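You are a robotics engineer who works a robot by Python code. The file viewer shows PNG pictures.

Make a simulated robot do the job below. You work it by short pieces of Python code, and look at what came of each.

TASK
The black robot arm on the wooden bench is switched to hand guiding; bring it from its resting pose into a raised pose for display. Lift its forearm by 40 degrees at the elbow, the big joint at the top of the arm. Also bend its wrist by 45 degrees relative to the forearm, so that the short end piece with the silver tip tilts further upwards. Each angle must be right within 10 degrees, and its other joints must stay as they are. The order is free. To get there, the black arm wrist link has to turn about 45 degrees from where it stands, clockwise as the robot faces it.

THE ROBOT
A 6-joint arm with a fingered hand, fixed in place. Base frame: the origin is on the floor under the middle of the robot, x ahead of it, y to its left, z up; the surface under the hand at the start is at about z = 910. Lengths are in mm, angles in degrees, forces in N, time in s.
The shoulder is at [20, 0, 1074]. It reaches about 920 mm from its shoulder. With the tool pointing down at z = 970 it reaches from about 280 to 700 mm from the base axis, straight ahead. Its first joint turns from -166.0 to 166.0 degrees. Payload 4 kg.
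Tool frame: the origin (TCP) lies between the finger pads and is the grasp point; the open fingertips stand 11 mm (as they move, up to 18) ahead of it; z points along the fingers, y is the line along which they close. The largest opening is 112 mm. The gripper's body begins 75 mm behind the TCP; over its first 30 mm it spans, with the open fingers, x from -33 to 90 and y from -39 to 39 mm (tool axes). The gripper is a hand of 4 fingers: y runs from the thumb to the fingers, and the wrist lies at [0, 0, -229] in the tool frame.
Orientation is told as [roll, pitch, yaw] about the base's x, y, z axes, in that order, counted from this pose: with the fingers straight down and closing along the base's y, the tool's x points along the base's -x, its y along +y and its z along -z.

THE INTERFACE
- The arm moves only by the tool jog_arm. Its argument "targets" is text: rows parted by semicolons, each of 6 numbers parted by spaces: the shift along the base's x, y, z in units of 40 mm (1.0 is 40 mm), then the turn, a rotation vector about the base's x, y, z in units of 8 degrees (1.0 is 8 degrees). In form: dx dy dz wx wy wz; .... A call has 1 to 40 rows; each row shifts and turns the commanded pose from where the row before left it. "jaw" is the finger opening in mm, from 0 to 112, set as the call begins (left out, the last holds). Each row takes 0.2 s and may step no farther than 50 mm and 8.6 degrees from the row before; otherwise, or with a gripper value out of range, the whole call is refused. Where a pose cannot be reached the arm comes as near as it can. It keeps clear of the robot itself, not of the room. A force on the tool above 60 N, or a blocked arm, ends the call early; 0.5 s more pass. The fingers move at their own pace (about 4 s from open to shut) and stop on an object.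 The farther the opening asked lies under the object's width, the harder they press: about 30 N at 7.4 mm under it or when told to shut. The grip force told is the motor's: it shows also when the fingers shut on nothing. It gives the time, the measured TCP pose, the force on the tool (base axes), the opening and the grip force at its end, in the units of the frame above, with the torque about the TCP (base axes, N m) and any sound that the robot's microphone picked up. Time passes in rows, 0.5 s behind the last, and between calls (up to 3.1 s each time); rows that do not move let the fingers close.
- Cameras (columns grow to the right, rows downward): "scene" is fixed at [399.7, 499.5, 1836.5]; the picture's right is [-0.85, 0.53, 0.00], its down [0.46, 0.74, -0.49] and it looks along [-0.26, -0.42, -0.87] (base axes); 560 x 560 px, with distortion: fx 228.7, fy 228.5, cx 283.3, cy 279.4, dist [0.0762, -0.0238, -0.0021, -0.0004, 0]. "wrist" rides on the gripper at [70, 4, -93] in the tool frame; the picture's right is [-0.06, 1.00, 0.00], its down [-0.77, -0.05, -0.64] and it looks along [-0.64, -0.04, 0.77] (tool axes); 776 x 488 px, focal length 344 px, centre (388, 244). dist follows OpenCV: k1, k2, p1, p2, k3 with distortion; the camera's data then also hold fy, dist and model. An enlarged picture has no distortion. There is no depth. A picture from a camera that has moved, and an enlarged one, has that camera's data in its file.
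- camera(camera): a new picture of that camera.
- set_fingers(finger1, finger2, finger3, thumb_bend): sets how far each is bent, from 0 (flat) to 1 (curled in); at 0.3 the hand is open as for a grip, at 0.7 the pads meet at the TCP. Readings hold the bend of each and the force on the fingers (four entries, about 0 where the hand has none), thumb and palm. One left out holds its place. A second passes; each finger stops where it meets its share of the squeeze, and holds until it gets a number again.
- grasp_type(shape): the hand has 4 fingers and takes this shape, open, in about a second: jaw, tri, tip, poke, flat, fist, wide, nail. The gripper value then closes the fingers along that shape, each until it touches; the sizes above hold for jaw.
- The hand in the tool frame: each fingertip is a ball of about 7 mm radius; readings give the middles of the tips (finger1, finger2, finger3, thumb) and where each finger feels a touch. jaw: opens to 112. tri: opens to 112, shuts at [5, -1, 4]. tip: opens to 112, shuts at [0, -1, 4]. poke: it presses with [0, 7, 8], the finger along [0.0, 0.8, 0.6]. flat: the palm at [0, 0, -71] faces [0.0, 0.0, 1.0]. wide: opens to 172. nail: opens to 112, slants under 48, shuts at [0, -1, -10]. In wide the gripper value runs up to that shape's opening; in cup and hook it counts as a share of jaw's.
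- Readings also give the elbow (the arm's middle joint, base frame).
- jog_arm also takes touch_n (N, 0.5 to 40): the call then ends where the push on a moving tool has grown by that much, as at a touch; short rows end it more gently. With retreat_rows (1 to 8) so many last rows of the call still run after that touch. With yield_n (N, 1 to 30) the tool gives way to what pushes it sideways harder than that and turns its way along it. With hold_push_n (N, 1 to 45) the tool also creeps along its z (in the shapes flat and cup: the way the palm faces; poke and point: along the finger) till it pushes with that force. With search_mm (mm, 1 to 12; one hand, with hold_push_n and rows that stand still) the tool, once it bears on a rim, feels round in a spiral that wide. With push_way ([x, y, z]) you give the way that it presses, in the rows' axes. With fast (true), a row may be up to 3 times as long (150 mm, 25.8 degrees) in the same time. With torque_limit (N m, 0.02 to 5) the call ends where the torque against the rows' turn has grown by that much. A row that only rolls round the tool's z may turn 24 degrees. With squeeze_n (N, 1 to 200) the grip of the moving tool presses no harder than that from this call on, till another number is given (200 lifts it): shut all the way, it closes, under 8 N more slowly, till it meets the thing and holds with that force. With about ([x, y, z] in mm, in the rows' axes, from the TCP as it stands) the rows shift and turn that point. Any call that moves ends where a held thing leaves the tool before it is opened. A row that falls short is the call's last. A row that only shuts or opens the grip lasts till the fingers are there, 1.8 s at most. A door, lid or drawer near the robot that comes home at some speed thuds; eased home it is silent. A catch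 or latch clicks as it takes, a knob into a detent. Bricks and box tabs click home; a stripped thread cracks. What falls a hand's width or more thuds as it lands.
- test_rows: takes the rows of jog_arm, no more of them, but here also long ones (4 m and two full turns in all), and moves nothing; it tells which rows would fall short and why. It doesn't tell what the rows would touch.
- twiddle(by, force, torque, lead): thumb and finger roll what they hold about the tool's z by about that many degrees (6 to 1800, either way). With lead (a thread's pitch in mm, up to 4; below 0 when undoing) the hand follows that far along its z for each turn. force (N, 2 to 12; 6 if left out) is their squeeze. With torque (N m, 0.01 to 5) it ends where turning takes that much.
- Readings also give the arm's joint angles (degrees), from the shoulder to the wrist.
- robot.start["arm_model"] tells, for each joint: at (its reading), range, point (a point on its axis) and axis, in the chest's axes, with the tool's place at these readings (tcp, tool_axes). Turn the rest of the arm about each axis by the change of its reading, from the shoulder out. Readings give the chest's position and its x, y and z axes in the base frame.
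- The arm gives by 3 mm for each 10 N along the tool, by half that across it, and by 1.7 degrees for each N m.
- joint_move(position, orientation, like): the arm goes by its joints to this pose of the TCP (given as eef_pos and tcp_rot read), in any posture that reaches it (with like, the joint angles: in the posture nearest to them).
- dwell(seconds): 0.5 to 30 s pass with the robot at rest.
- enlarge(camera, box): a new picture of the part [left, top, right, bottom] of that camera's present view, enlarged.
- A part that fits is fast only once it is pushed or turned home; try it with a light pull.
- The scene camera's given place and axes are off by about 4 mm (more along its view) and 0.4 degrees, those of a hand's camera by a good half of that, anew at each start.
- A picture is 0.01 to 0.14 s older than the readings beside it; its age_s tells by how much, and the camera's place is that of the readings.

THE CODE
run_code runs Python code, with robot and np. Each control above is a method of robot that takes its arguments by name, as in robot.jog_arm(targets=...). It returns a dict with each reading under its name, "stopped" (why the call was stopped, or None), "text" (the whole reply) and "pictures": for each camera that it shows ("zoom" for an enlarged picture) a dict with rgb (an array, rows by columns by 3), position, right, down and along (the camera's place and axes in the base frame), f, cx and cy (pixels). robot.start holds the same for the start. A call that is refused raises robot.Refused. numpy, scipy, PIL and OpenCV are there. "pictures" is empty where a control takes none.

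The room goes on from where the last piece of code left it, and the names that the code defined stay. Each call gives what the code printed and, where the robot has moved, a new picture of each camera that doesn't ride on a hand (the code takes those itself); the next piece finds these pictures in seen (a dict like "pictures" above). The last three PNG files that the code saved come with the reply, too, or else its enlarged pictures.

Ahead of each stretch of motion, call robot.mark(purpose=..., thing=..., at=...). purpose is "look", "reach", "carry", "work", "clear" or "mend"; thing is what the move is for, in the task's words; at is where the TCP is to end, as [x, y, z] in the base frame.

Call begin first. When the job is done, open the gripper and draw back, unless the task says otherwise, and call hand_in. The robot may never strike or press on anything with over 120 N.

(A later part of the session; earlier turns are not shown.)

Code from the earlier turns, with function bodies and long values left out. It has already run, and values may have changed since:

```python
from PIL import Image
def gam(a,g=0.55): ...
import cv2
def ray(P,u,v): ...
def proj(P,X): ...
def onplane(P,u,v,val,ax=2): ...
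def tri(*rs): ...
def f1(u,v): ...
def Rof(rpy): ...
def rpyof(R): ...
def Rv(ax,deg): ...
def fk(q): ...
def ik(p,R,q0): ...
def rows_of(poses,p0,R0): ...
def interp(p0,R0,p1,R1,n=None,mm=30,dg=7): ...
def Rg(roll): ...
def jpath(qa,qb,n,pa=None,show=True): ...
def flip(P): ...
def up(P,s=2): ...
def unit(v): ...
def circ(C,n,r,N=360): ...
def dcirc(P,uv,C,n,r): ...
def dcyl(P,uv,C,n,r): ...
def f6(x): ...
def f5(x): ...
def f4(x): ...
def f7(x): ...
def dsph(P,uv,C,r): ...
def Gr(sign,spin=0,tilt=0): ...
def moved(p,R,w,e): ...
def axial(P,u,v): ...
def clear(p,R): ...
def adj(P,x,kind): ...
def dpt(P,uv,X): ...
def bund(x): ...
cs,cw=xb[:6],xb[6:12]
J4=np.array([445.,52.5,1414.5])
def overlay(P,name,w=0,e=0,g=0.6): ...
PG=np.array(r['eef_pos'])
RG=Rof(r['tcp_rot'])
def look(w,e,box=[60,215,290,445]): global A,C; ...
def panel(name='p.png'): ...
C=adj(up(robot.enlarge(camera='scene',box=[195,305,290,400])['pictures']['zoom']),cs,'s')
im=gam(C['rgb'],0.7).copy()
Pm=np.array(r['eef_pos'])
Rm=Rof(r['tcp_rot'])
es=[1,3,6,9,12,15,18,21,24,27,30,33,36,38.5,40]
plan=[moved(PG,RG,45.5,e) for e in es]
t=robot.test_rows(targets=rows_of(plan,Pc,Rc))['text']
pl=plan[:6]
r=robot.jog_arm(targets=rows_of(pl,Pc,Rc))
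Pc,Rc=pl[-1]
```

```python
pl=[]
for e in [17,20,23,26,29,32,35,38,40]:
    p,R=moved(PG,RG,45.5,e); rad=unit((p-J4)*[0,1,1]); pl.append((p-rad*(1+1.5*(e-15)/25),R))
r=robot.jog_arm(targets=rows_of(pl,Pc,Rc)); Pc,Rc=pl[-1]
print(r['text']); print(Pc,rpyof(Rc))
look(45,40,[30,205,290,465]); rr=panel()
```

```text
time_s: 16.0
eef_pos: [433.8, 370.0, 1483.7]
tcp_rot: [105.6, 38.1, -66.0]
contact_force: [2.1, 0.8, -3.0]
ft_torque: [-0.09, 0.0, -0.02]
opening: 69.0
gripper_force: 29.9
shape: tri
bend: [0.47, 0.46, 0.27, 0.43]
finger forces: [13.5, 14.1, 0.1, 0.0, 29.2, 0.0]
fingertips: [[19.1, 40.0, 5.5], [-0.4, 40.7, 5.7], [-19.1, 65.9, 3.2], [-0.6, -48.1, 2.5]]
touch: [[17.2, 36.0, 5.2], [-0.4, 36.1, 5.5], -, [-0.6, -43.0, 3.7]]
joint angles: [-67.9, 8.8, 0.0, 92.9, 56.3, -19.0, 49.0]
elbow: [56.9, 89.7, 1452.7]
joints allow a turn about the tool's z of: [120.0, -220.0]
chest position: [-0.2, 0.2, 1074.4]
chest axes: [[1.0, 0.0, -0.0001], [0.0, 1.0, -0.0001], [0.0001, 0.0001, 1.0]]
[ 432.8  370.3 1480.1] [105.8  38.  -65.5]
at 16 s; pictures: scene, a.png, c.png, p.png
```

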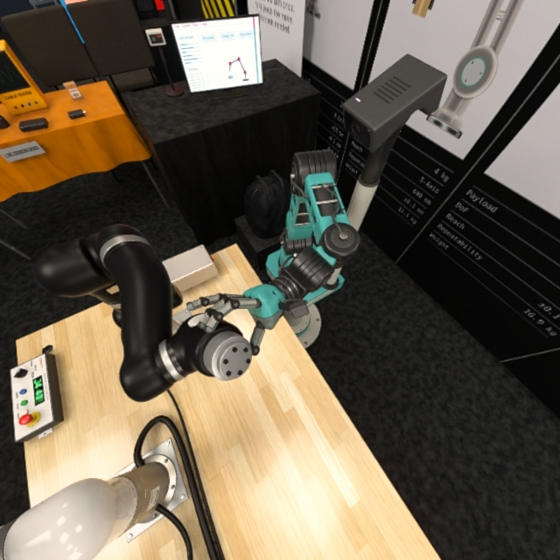

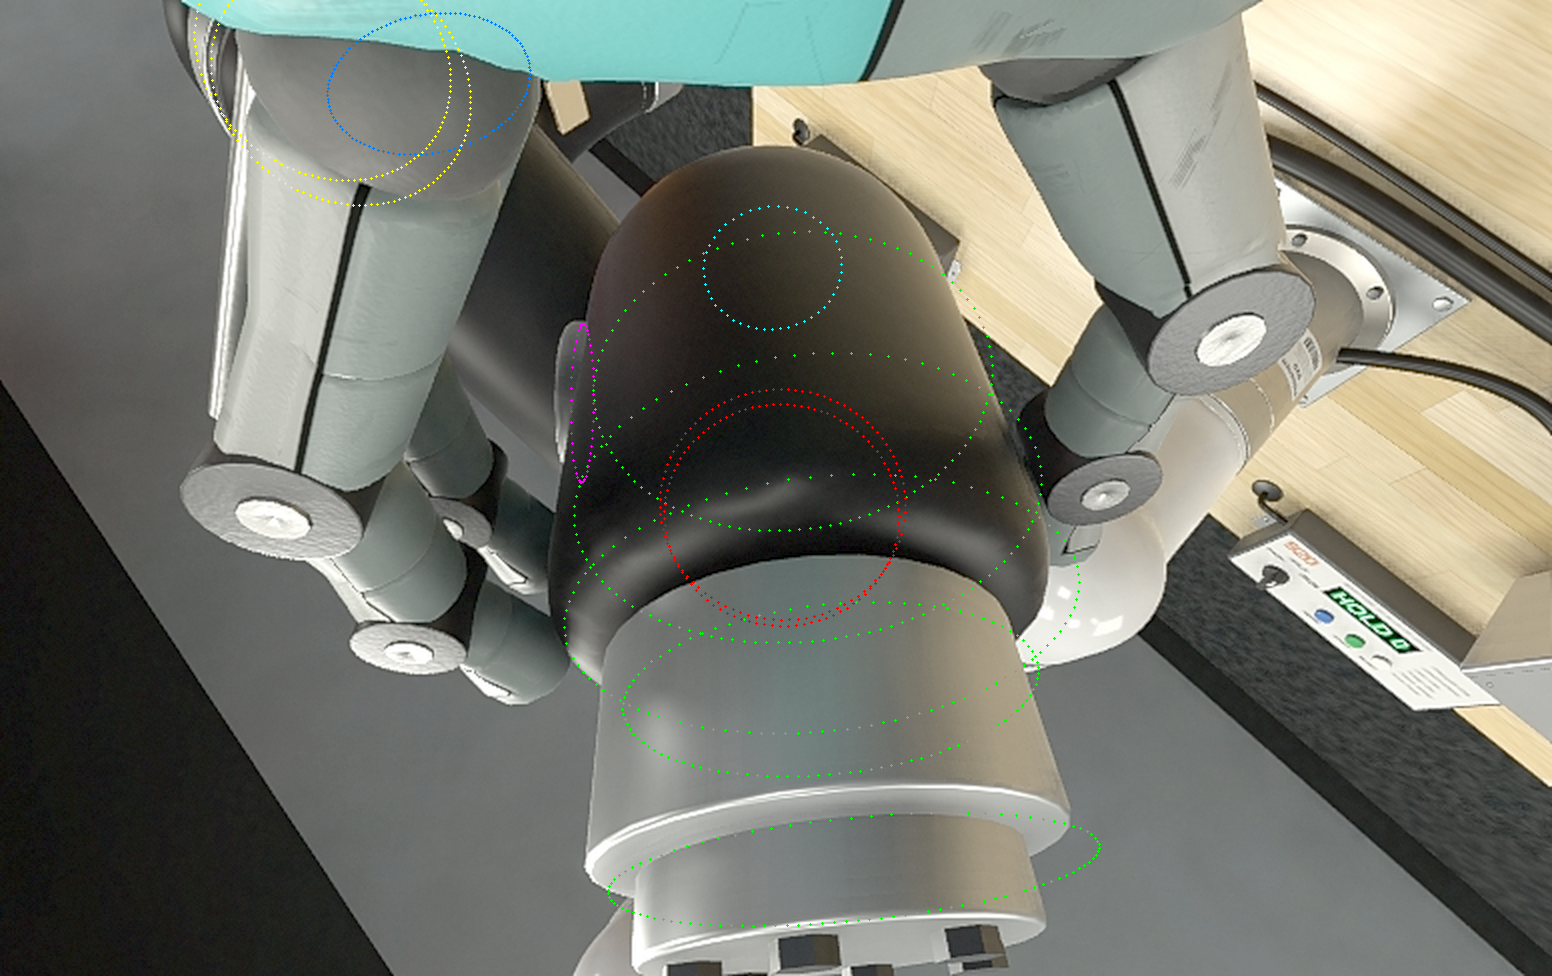

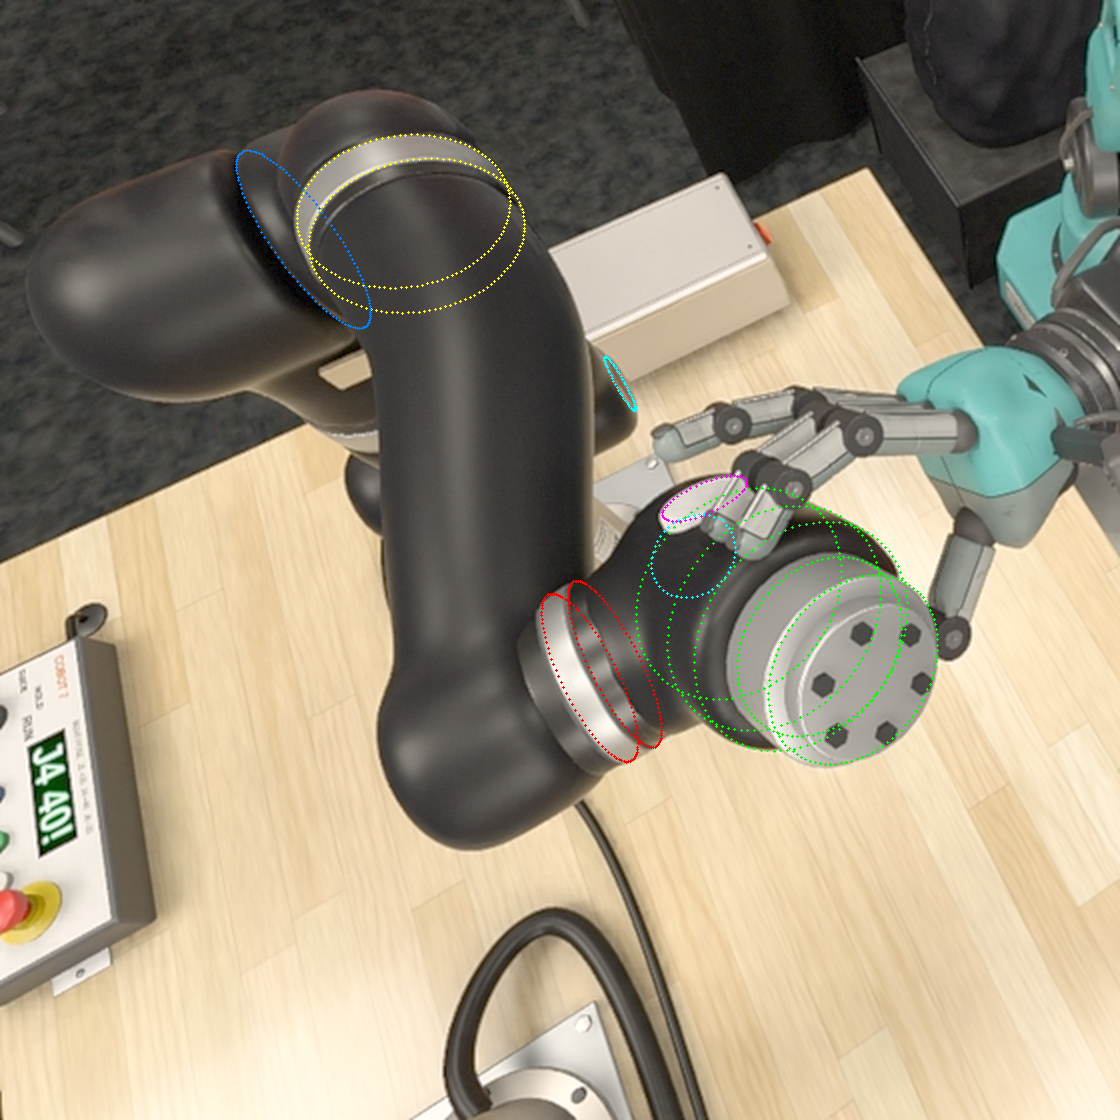

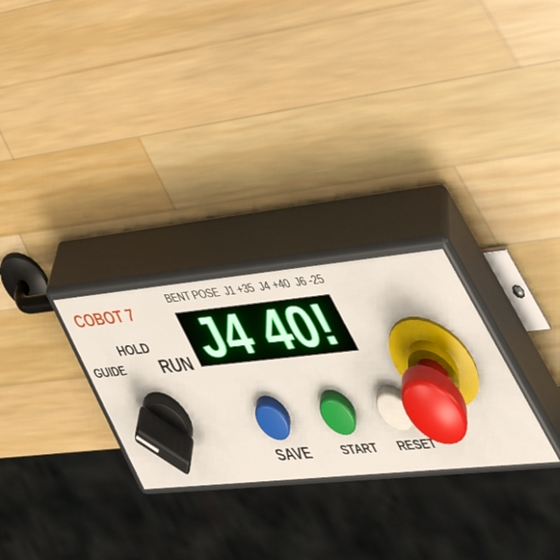

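```python
rr=robot.enlarge(camera='wrist',box=[15,120,145,215])
Image.fromarray(rr['pictures']['zoom']['rgb']).rotate(180+38,expand=True,resample=Image.BICUBIC).save('p2.png')
```

```text
at 16 s; pictures: p2.png
```

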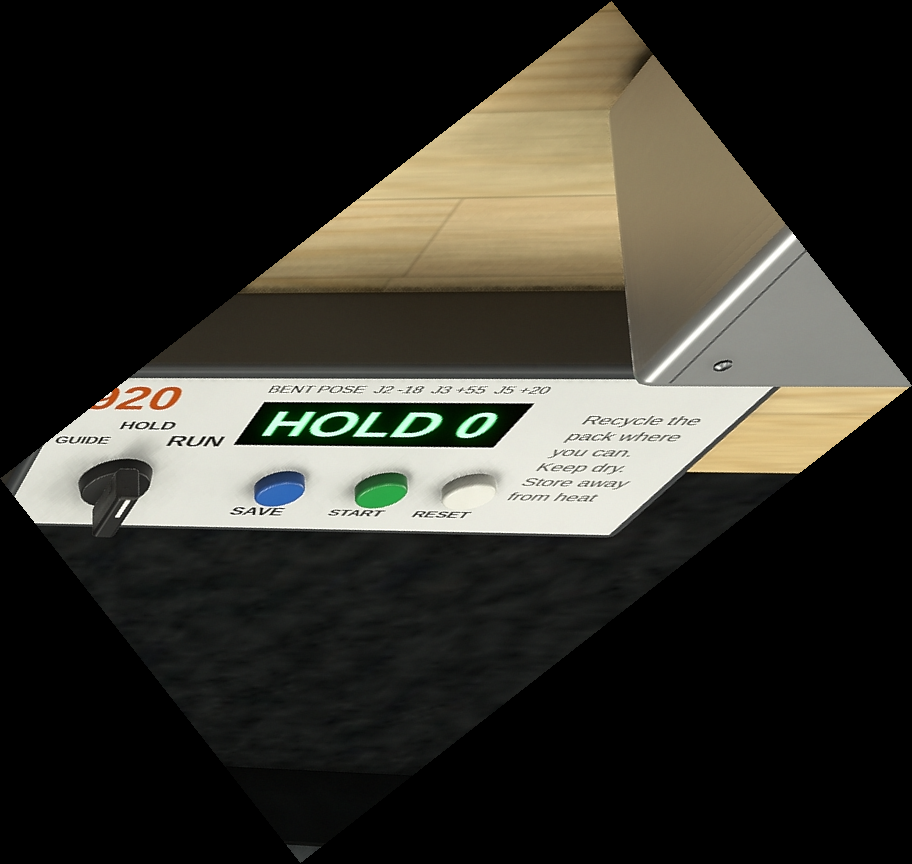

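```python
Pout=Pc-115*Rc[:,2]
pl=interp(Pc,Rc,Pout,Rc,n=6)
t=robot.test_rows(targets=rows_of(pl,Pc,Rc))['text']; print(t)
assert t.startswith('every row')
robot.mark(purpose='clear',thing='black arm wrist link',at=Pout.round().tolist())
r=robot.jog_arm(targets='0 0 0 0 0 0',jaw=112); print(r['opening'],r['finger forces'],r['fingertips'])
assert r['opening']>100
r=robot.jog_arm(targets=rows_of(pl,Pc,Rc)); Pc,Rc=pl[-1]
print(r['text'])
look(45,40,[30,205,290,465]); rr=panel()
```

```text
every row is in reach
fingertips at the last pose, as now bent (base frame): [[323.0, 332.0, 1500.0], [329.0, 318.0, 1489.0], [334.0, 287.0, 1496.0], [328.0, 375.0, 1422.0]]
110.7 [0.0, 0.0, 0.1, 0.0, 0.0, 0.0] [[18.6, 63.0, 5.0], [0.1, 61.5, 4.3], [-18.4, 84.1, -8.1], [-0.1, -64.0, 3.4]]
time_s: 19.4
eef_pos: [324.3, 343.0, 1459.3]
tcp_rot: [105.9, 38.1, -65.6]
contact_force: [0.4, 0.4, -0.6]
ft_torque: [0.0, 0.03, 0.01]
opening: 111.0
gripper_force: 0.0
shape: tri
bend: [0.3, 0.3, 0.09, 0.31]
finger forces: [0.0, 0.1, 0.0, 0.0, 0.0, 0.0]
fingertips: [[18.6, 63.0, 5.0], [0.1, 61.5, 4.3], [-19.1, 79.8, -5.4], [-0.1, -64.0, 3.4]]
joint angles: [-87.7, 2.6, 0.0, 108.7, 78.9, -17.7, 60.6]
elbow: [20.5, 56.2, 1460.9]
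joints allow a turn about the tool's z of: [110.0, -230.0]
chest position: [-0.3, 0.1, 1074.4]
chest axes: [[1.0, 0.0, 0.0], [0.0, 1.0, 0.0], [0.0, 0.0, 1.0]]
at 19 s; pictures: scene, a.png, c.png, p.png
```

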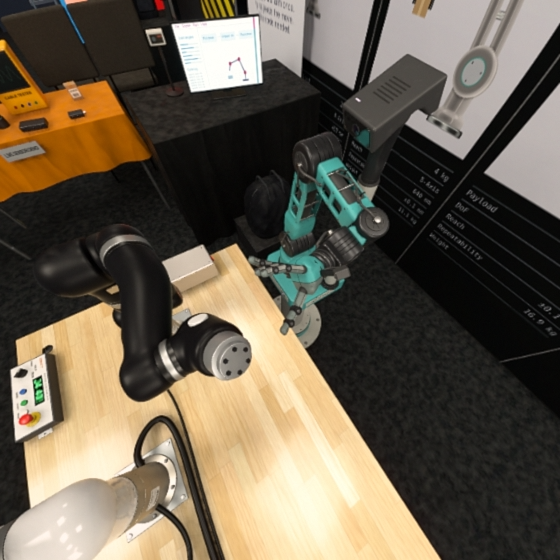

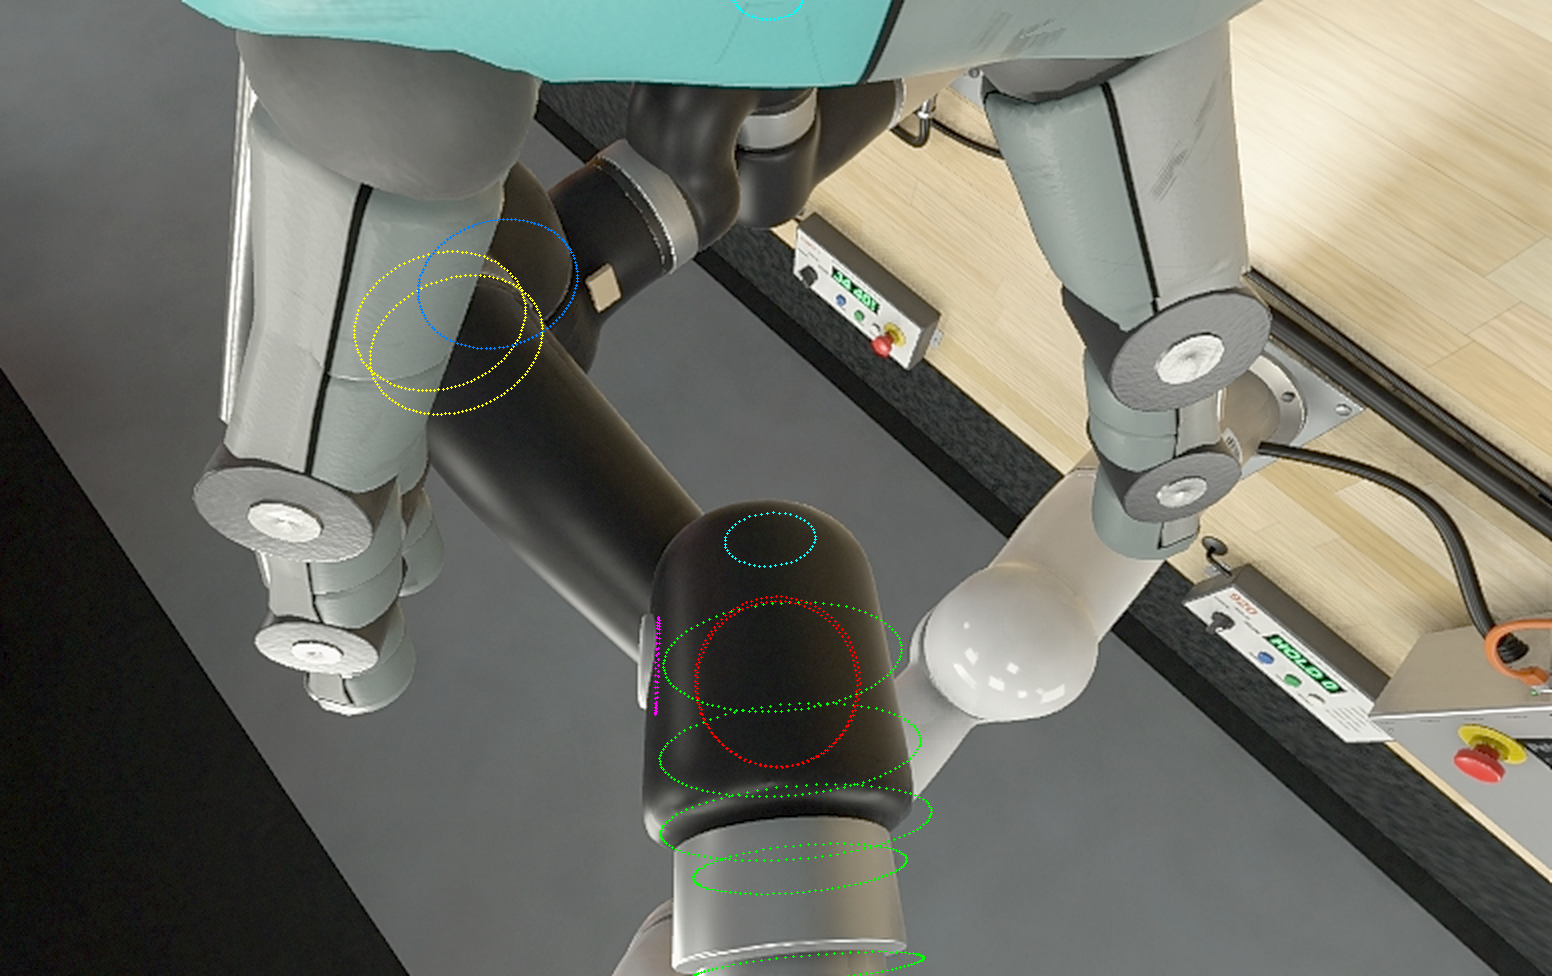

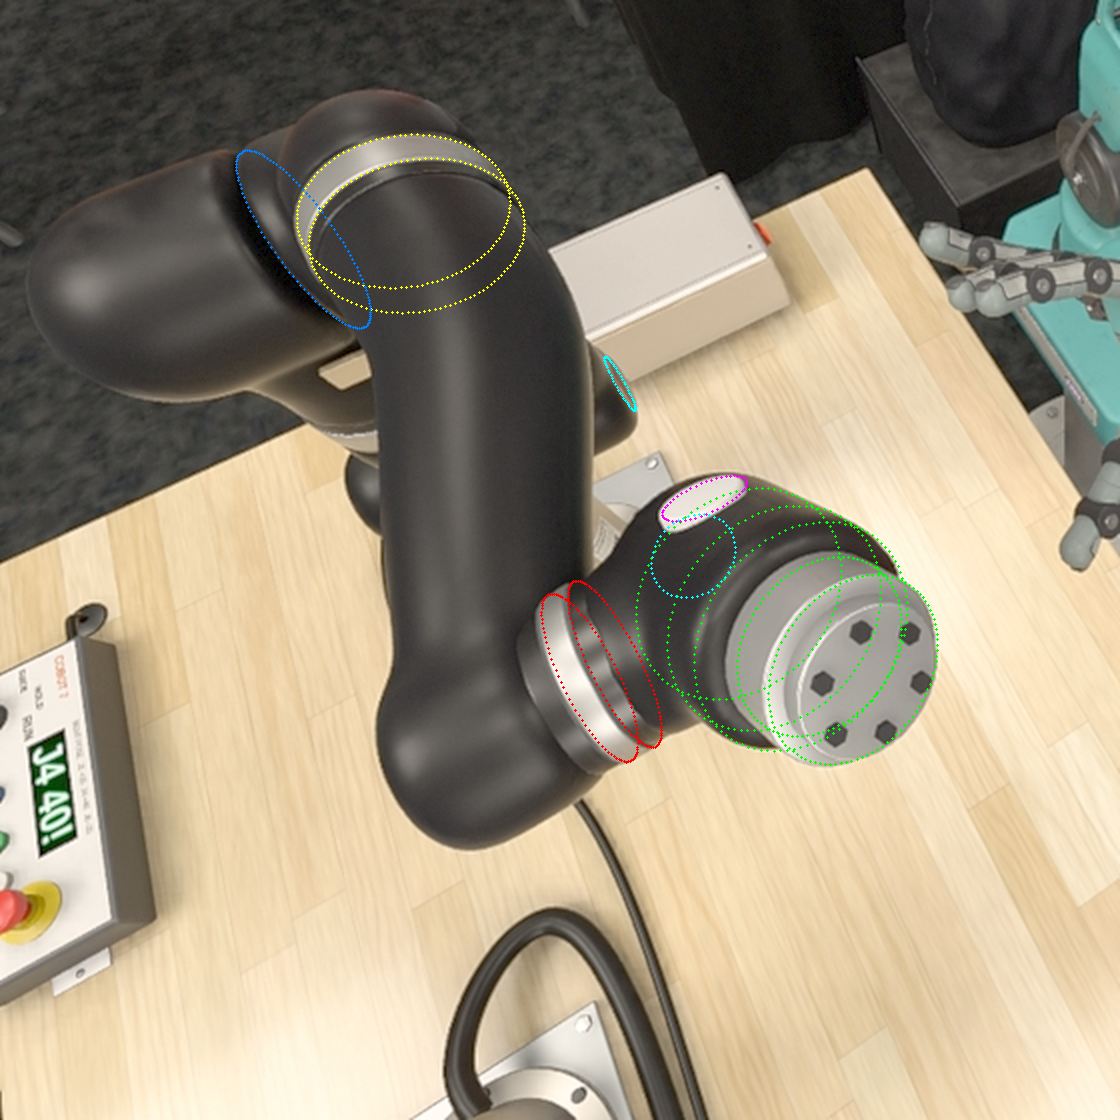

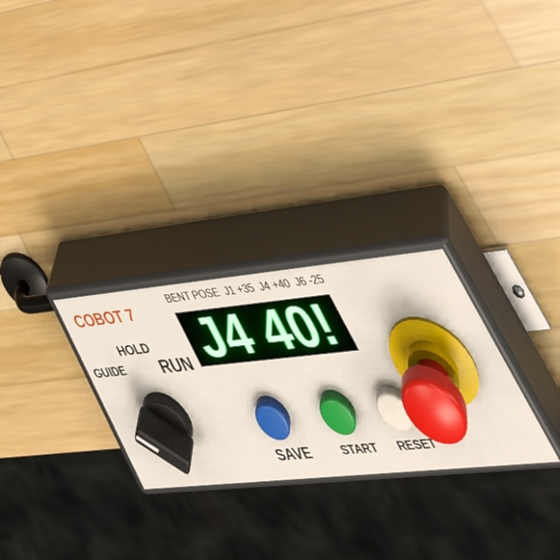

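Request:
hand_in()

```text
Handed in.
```

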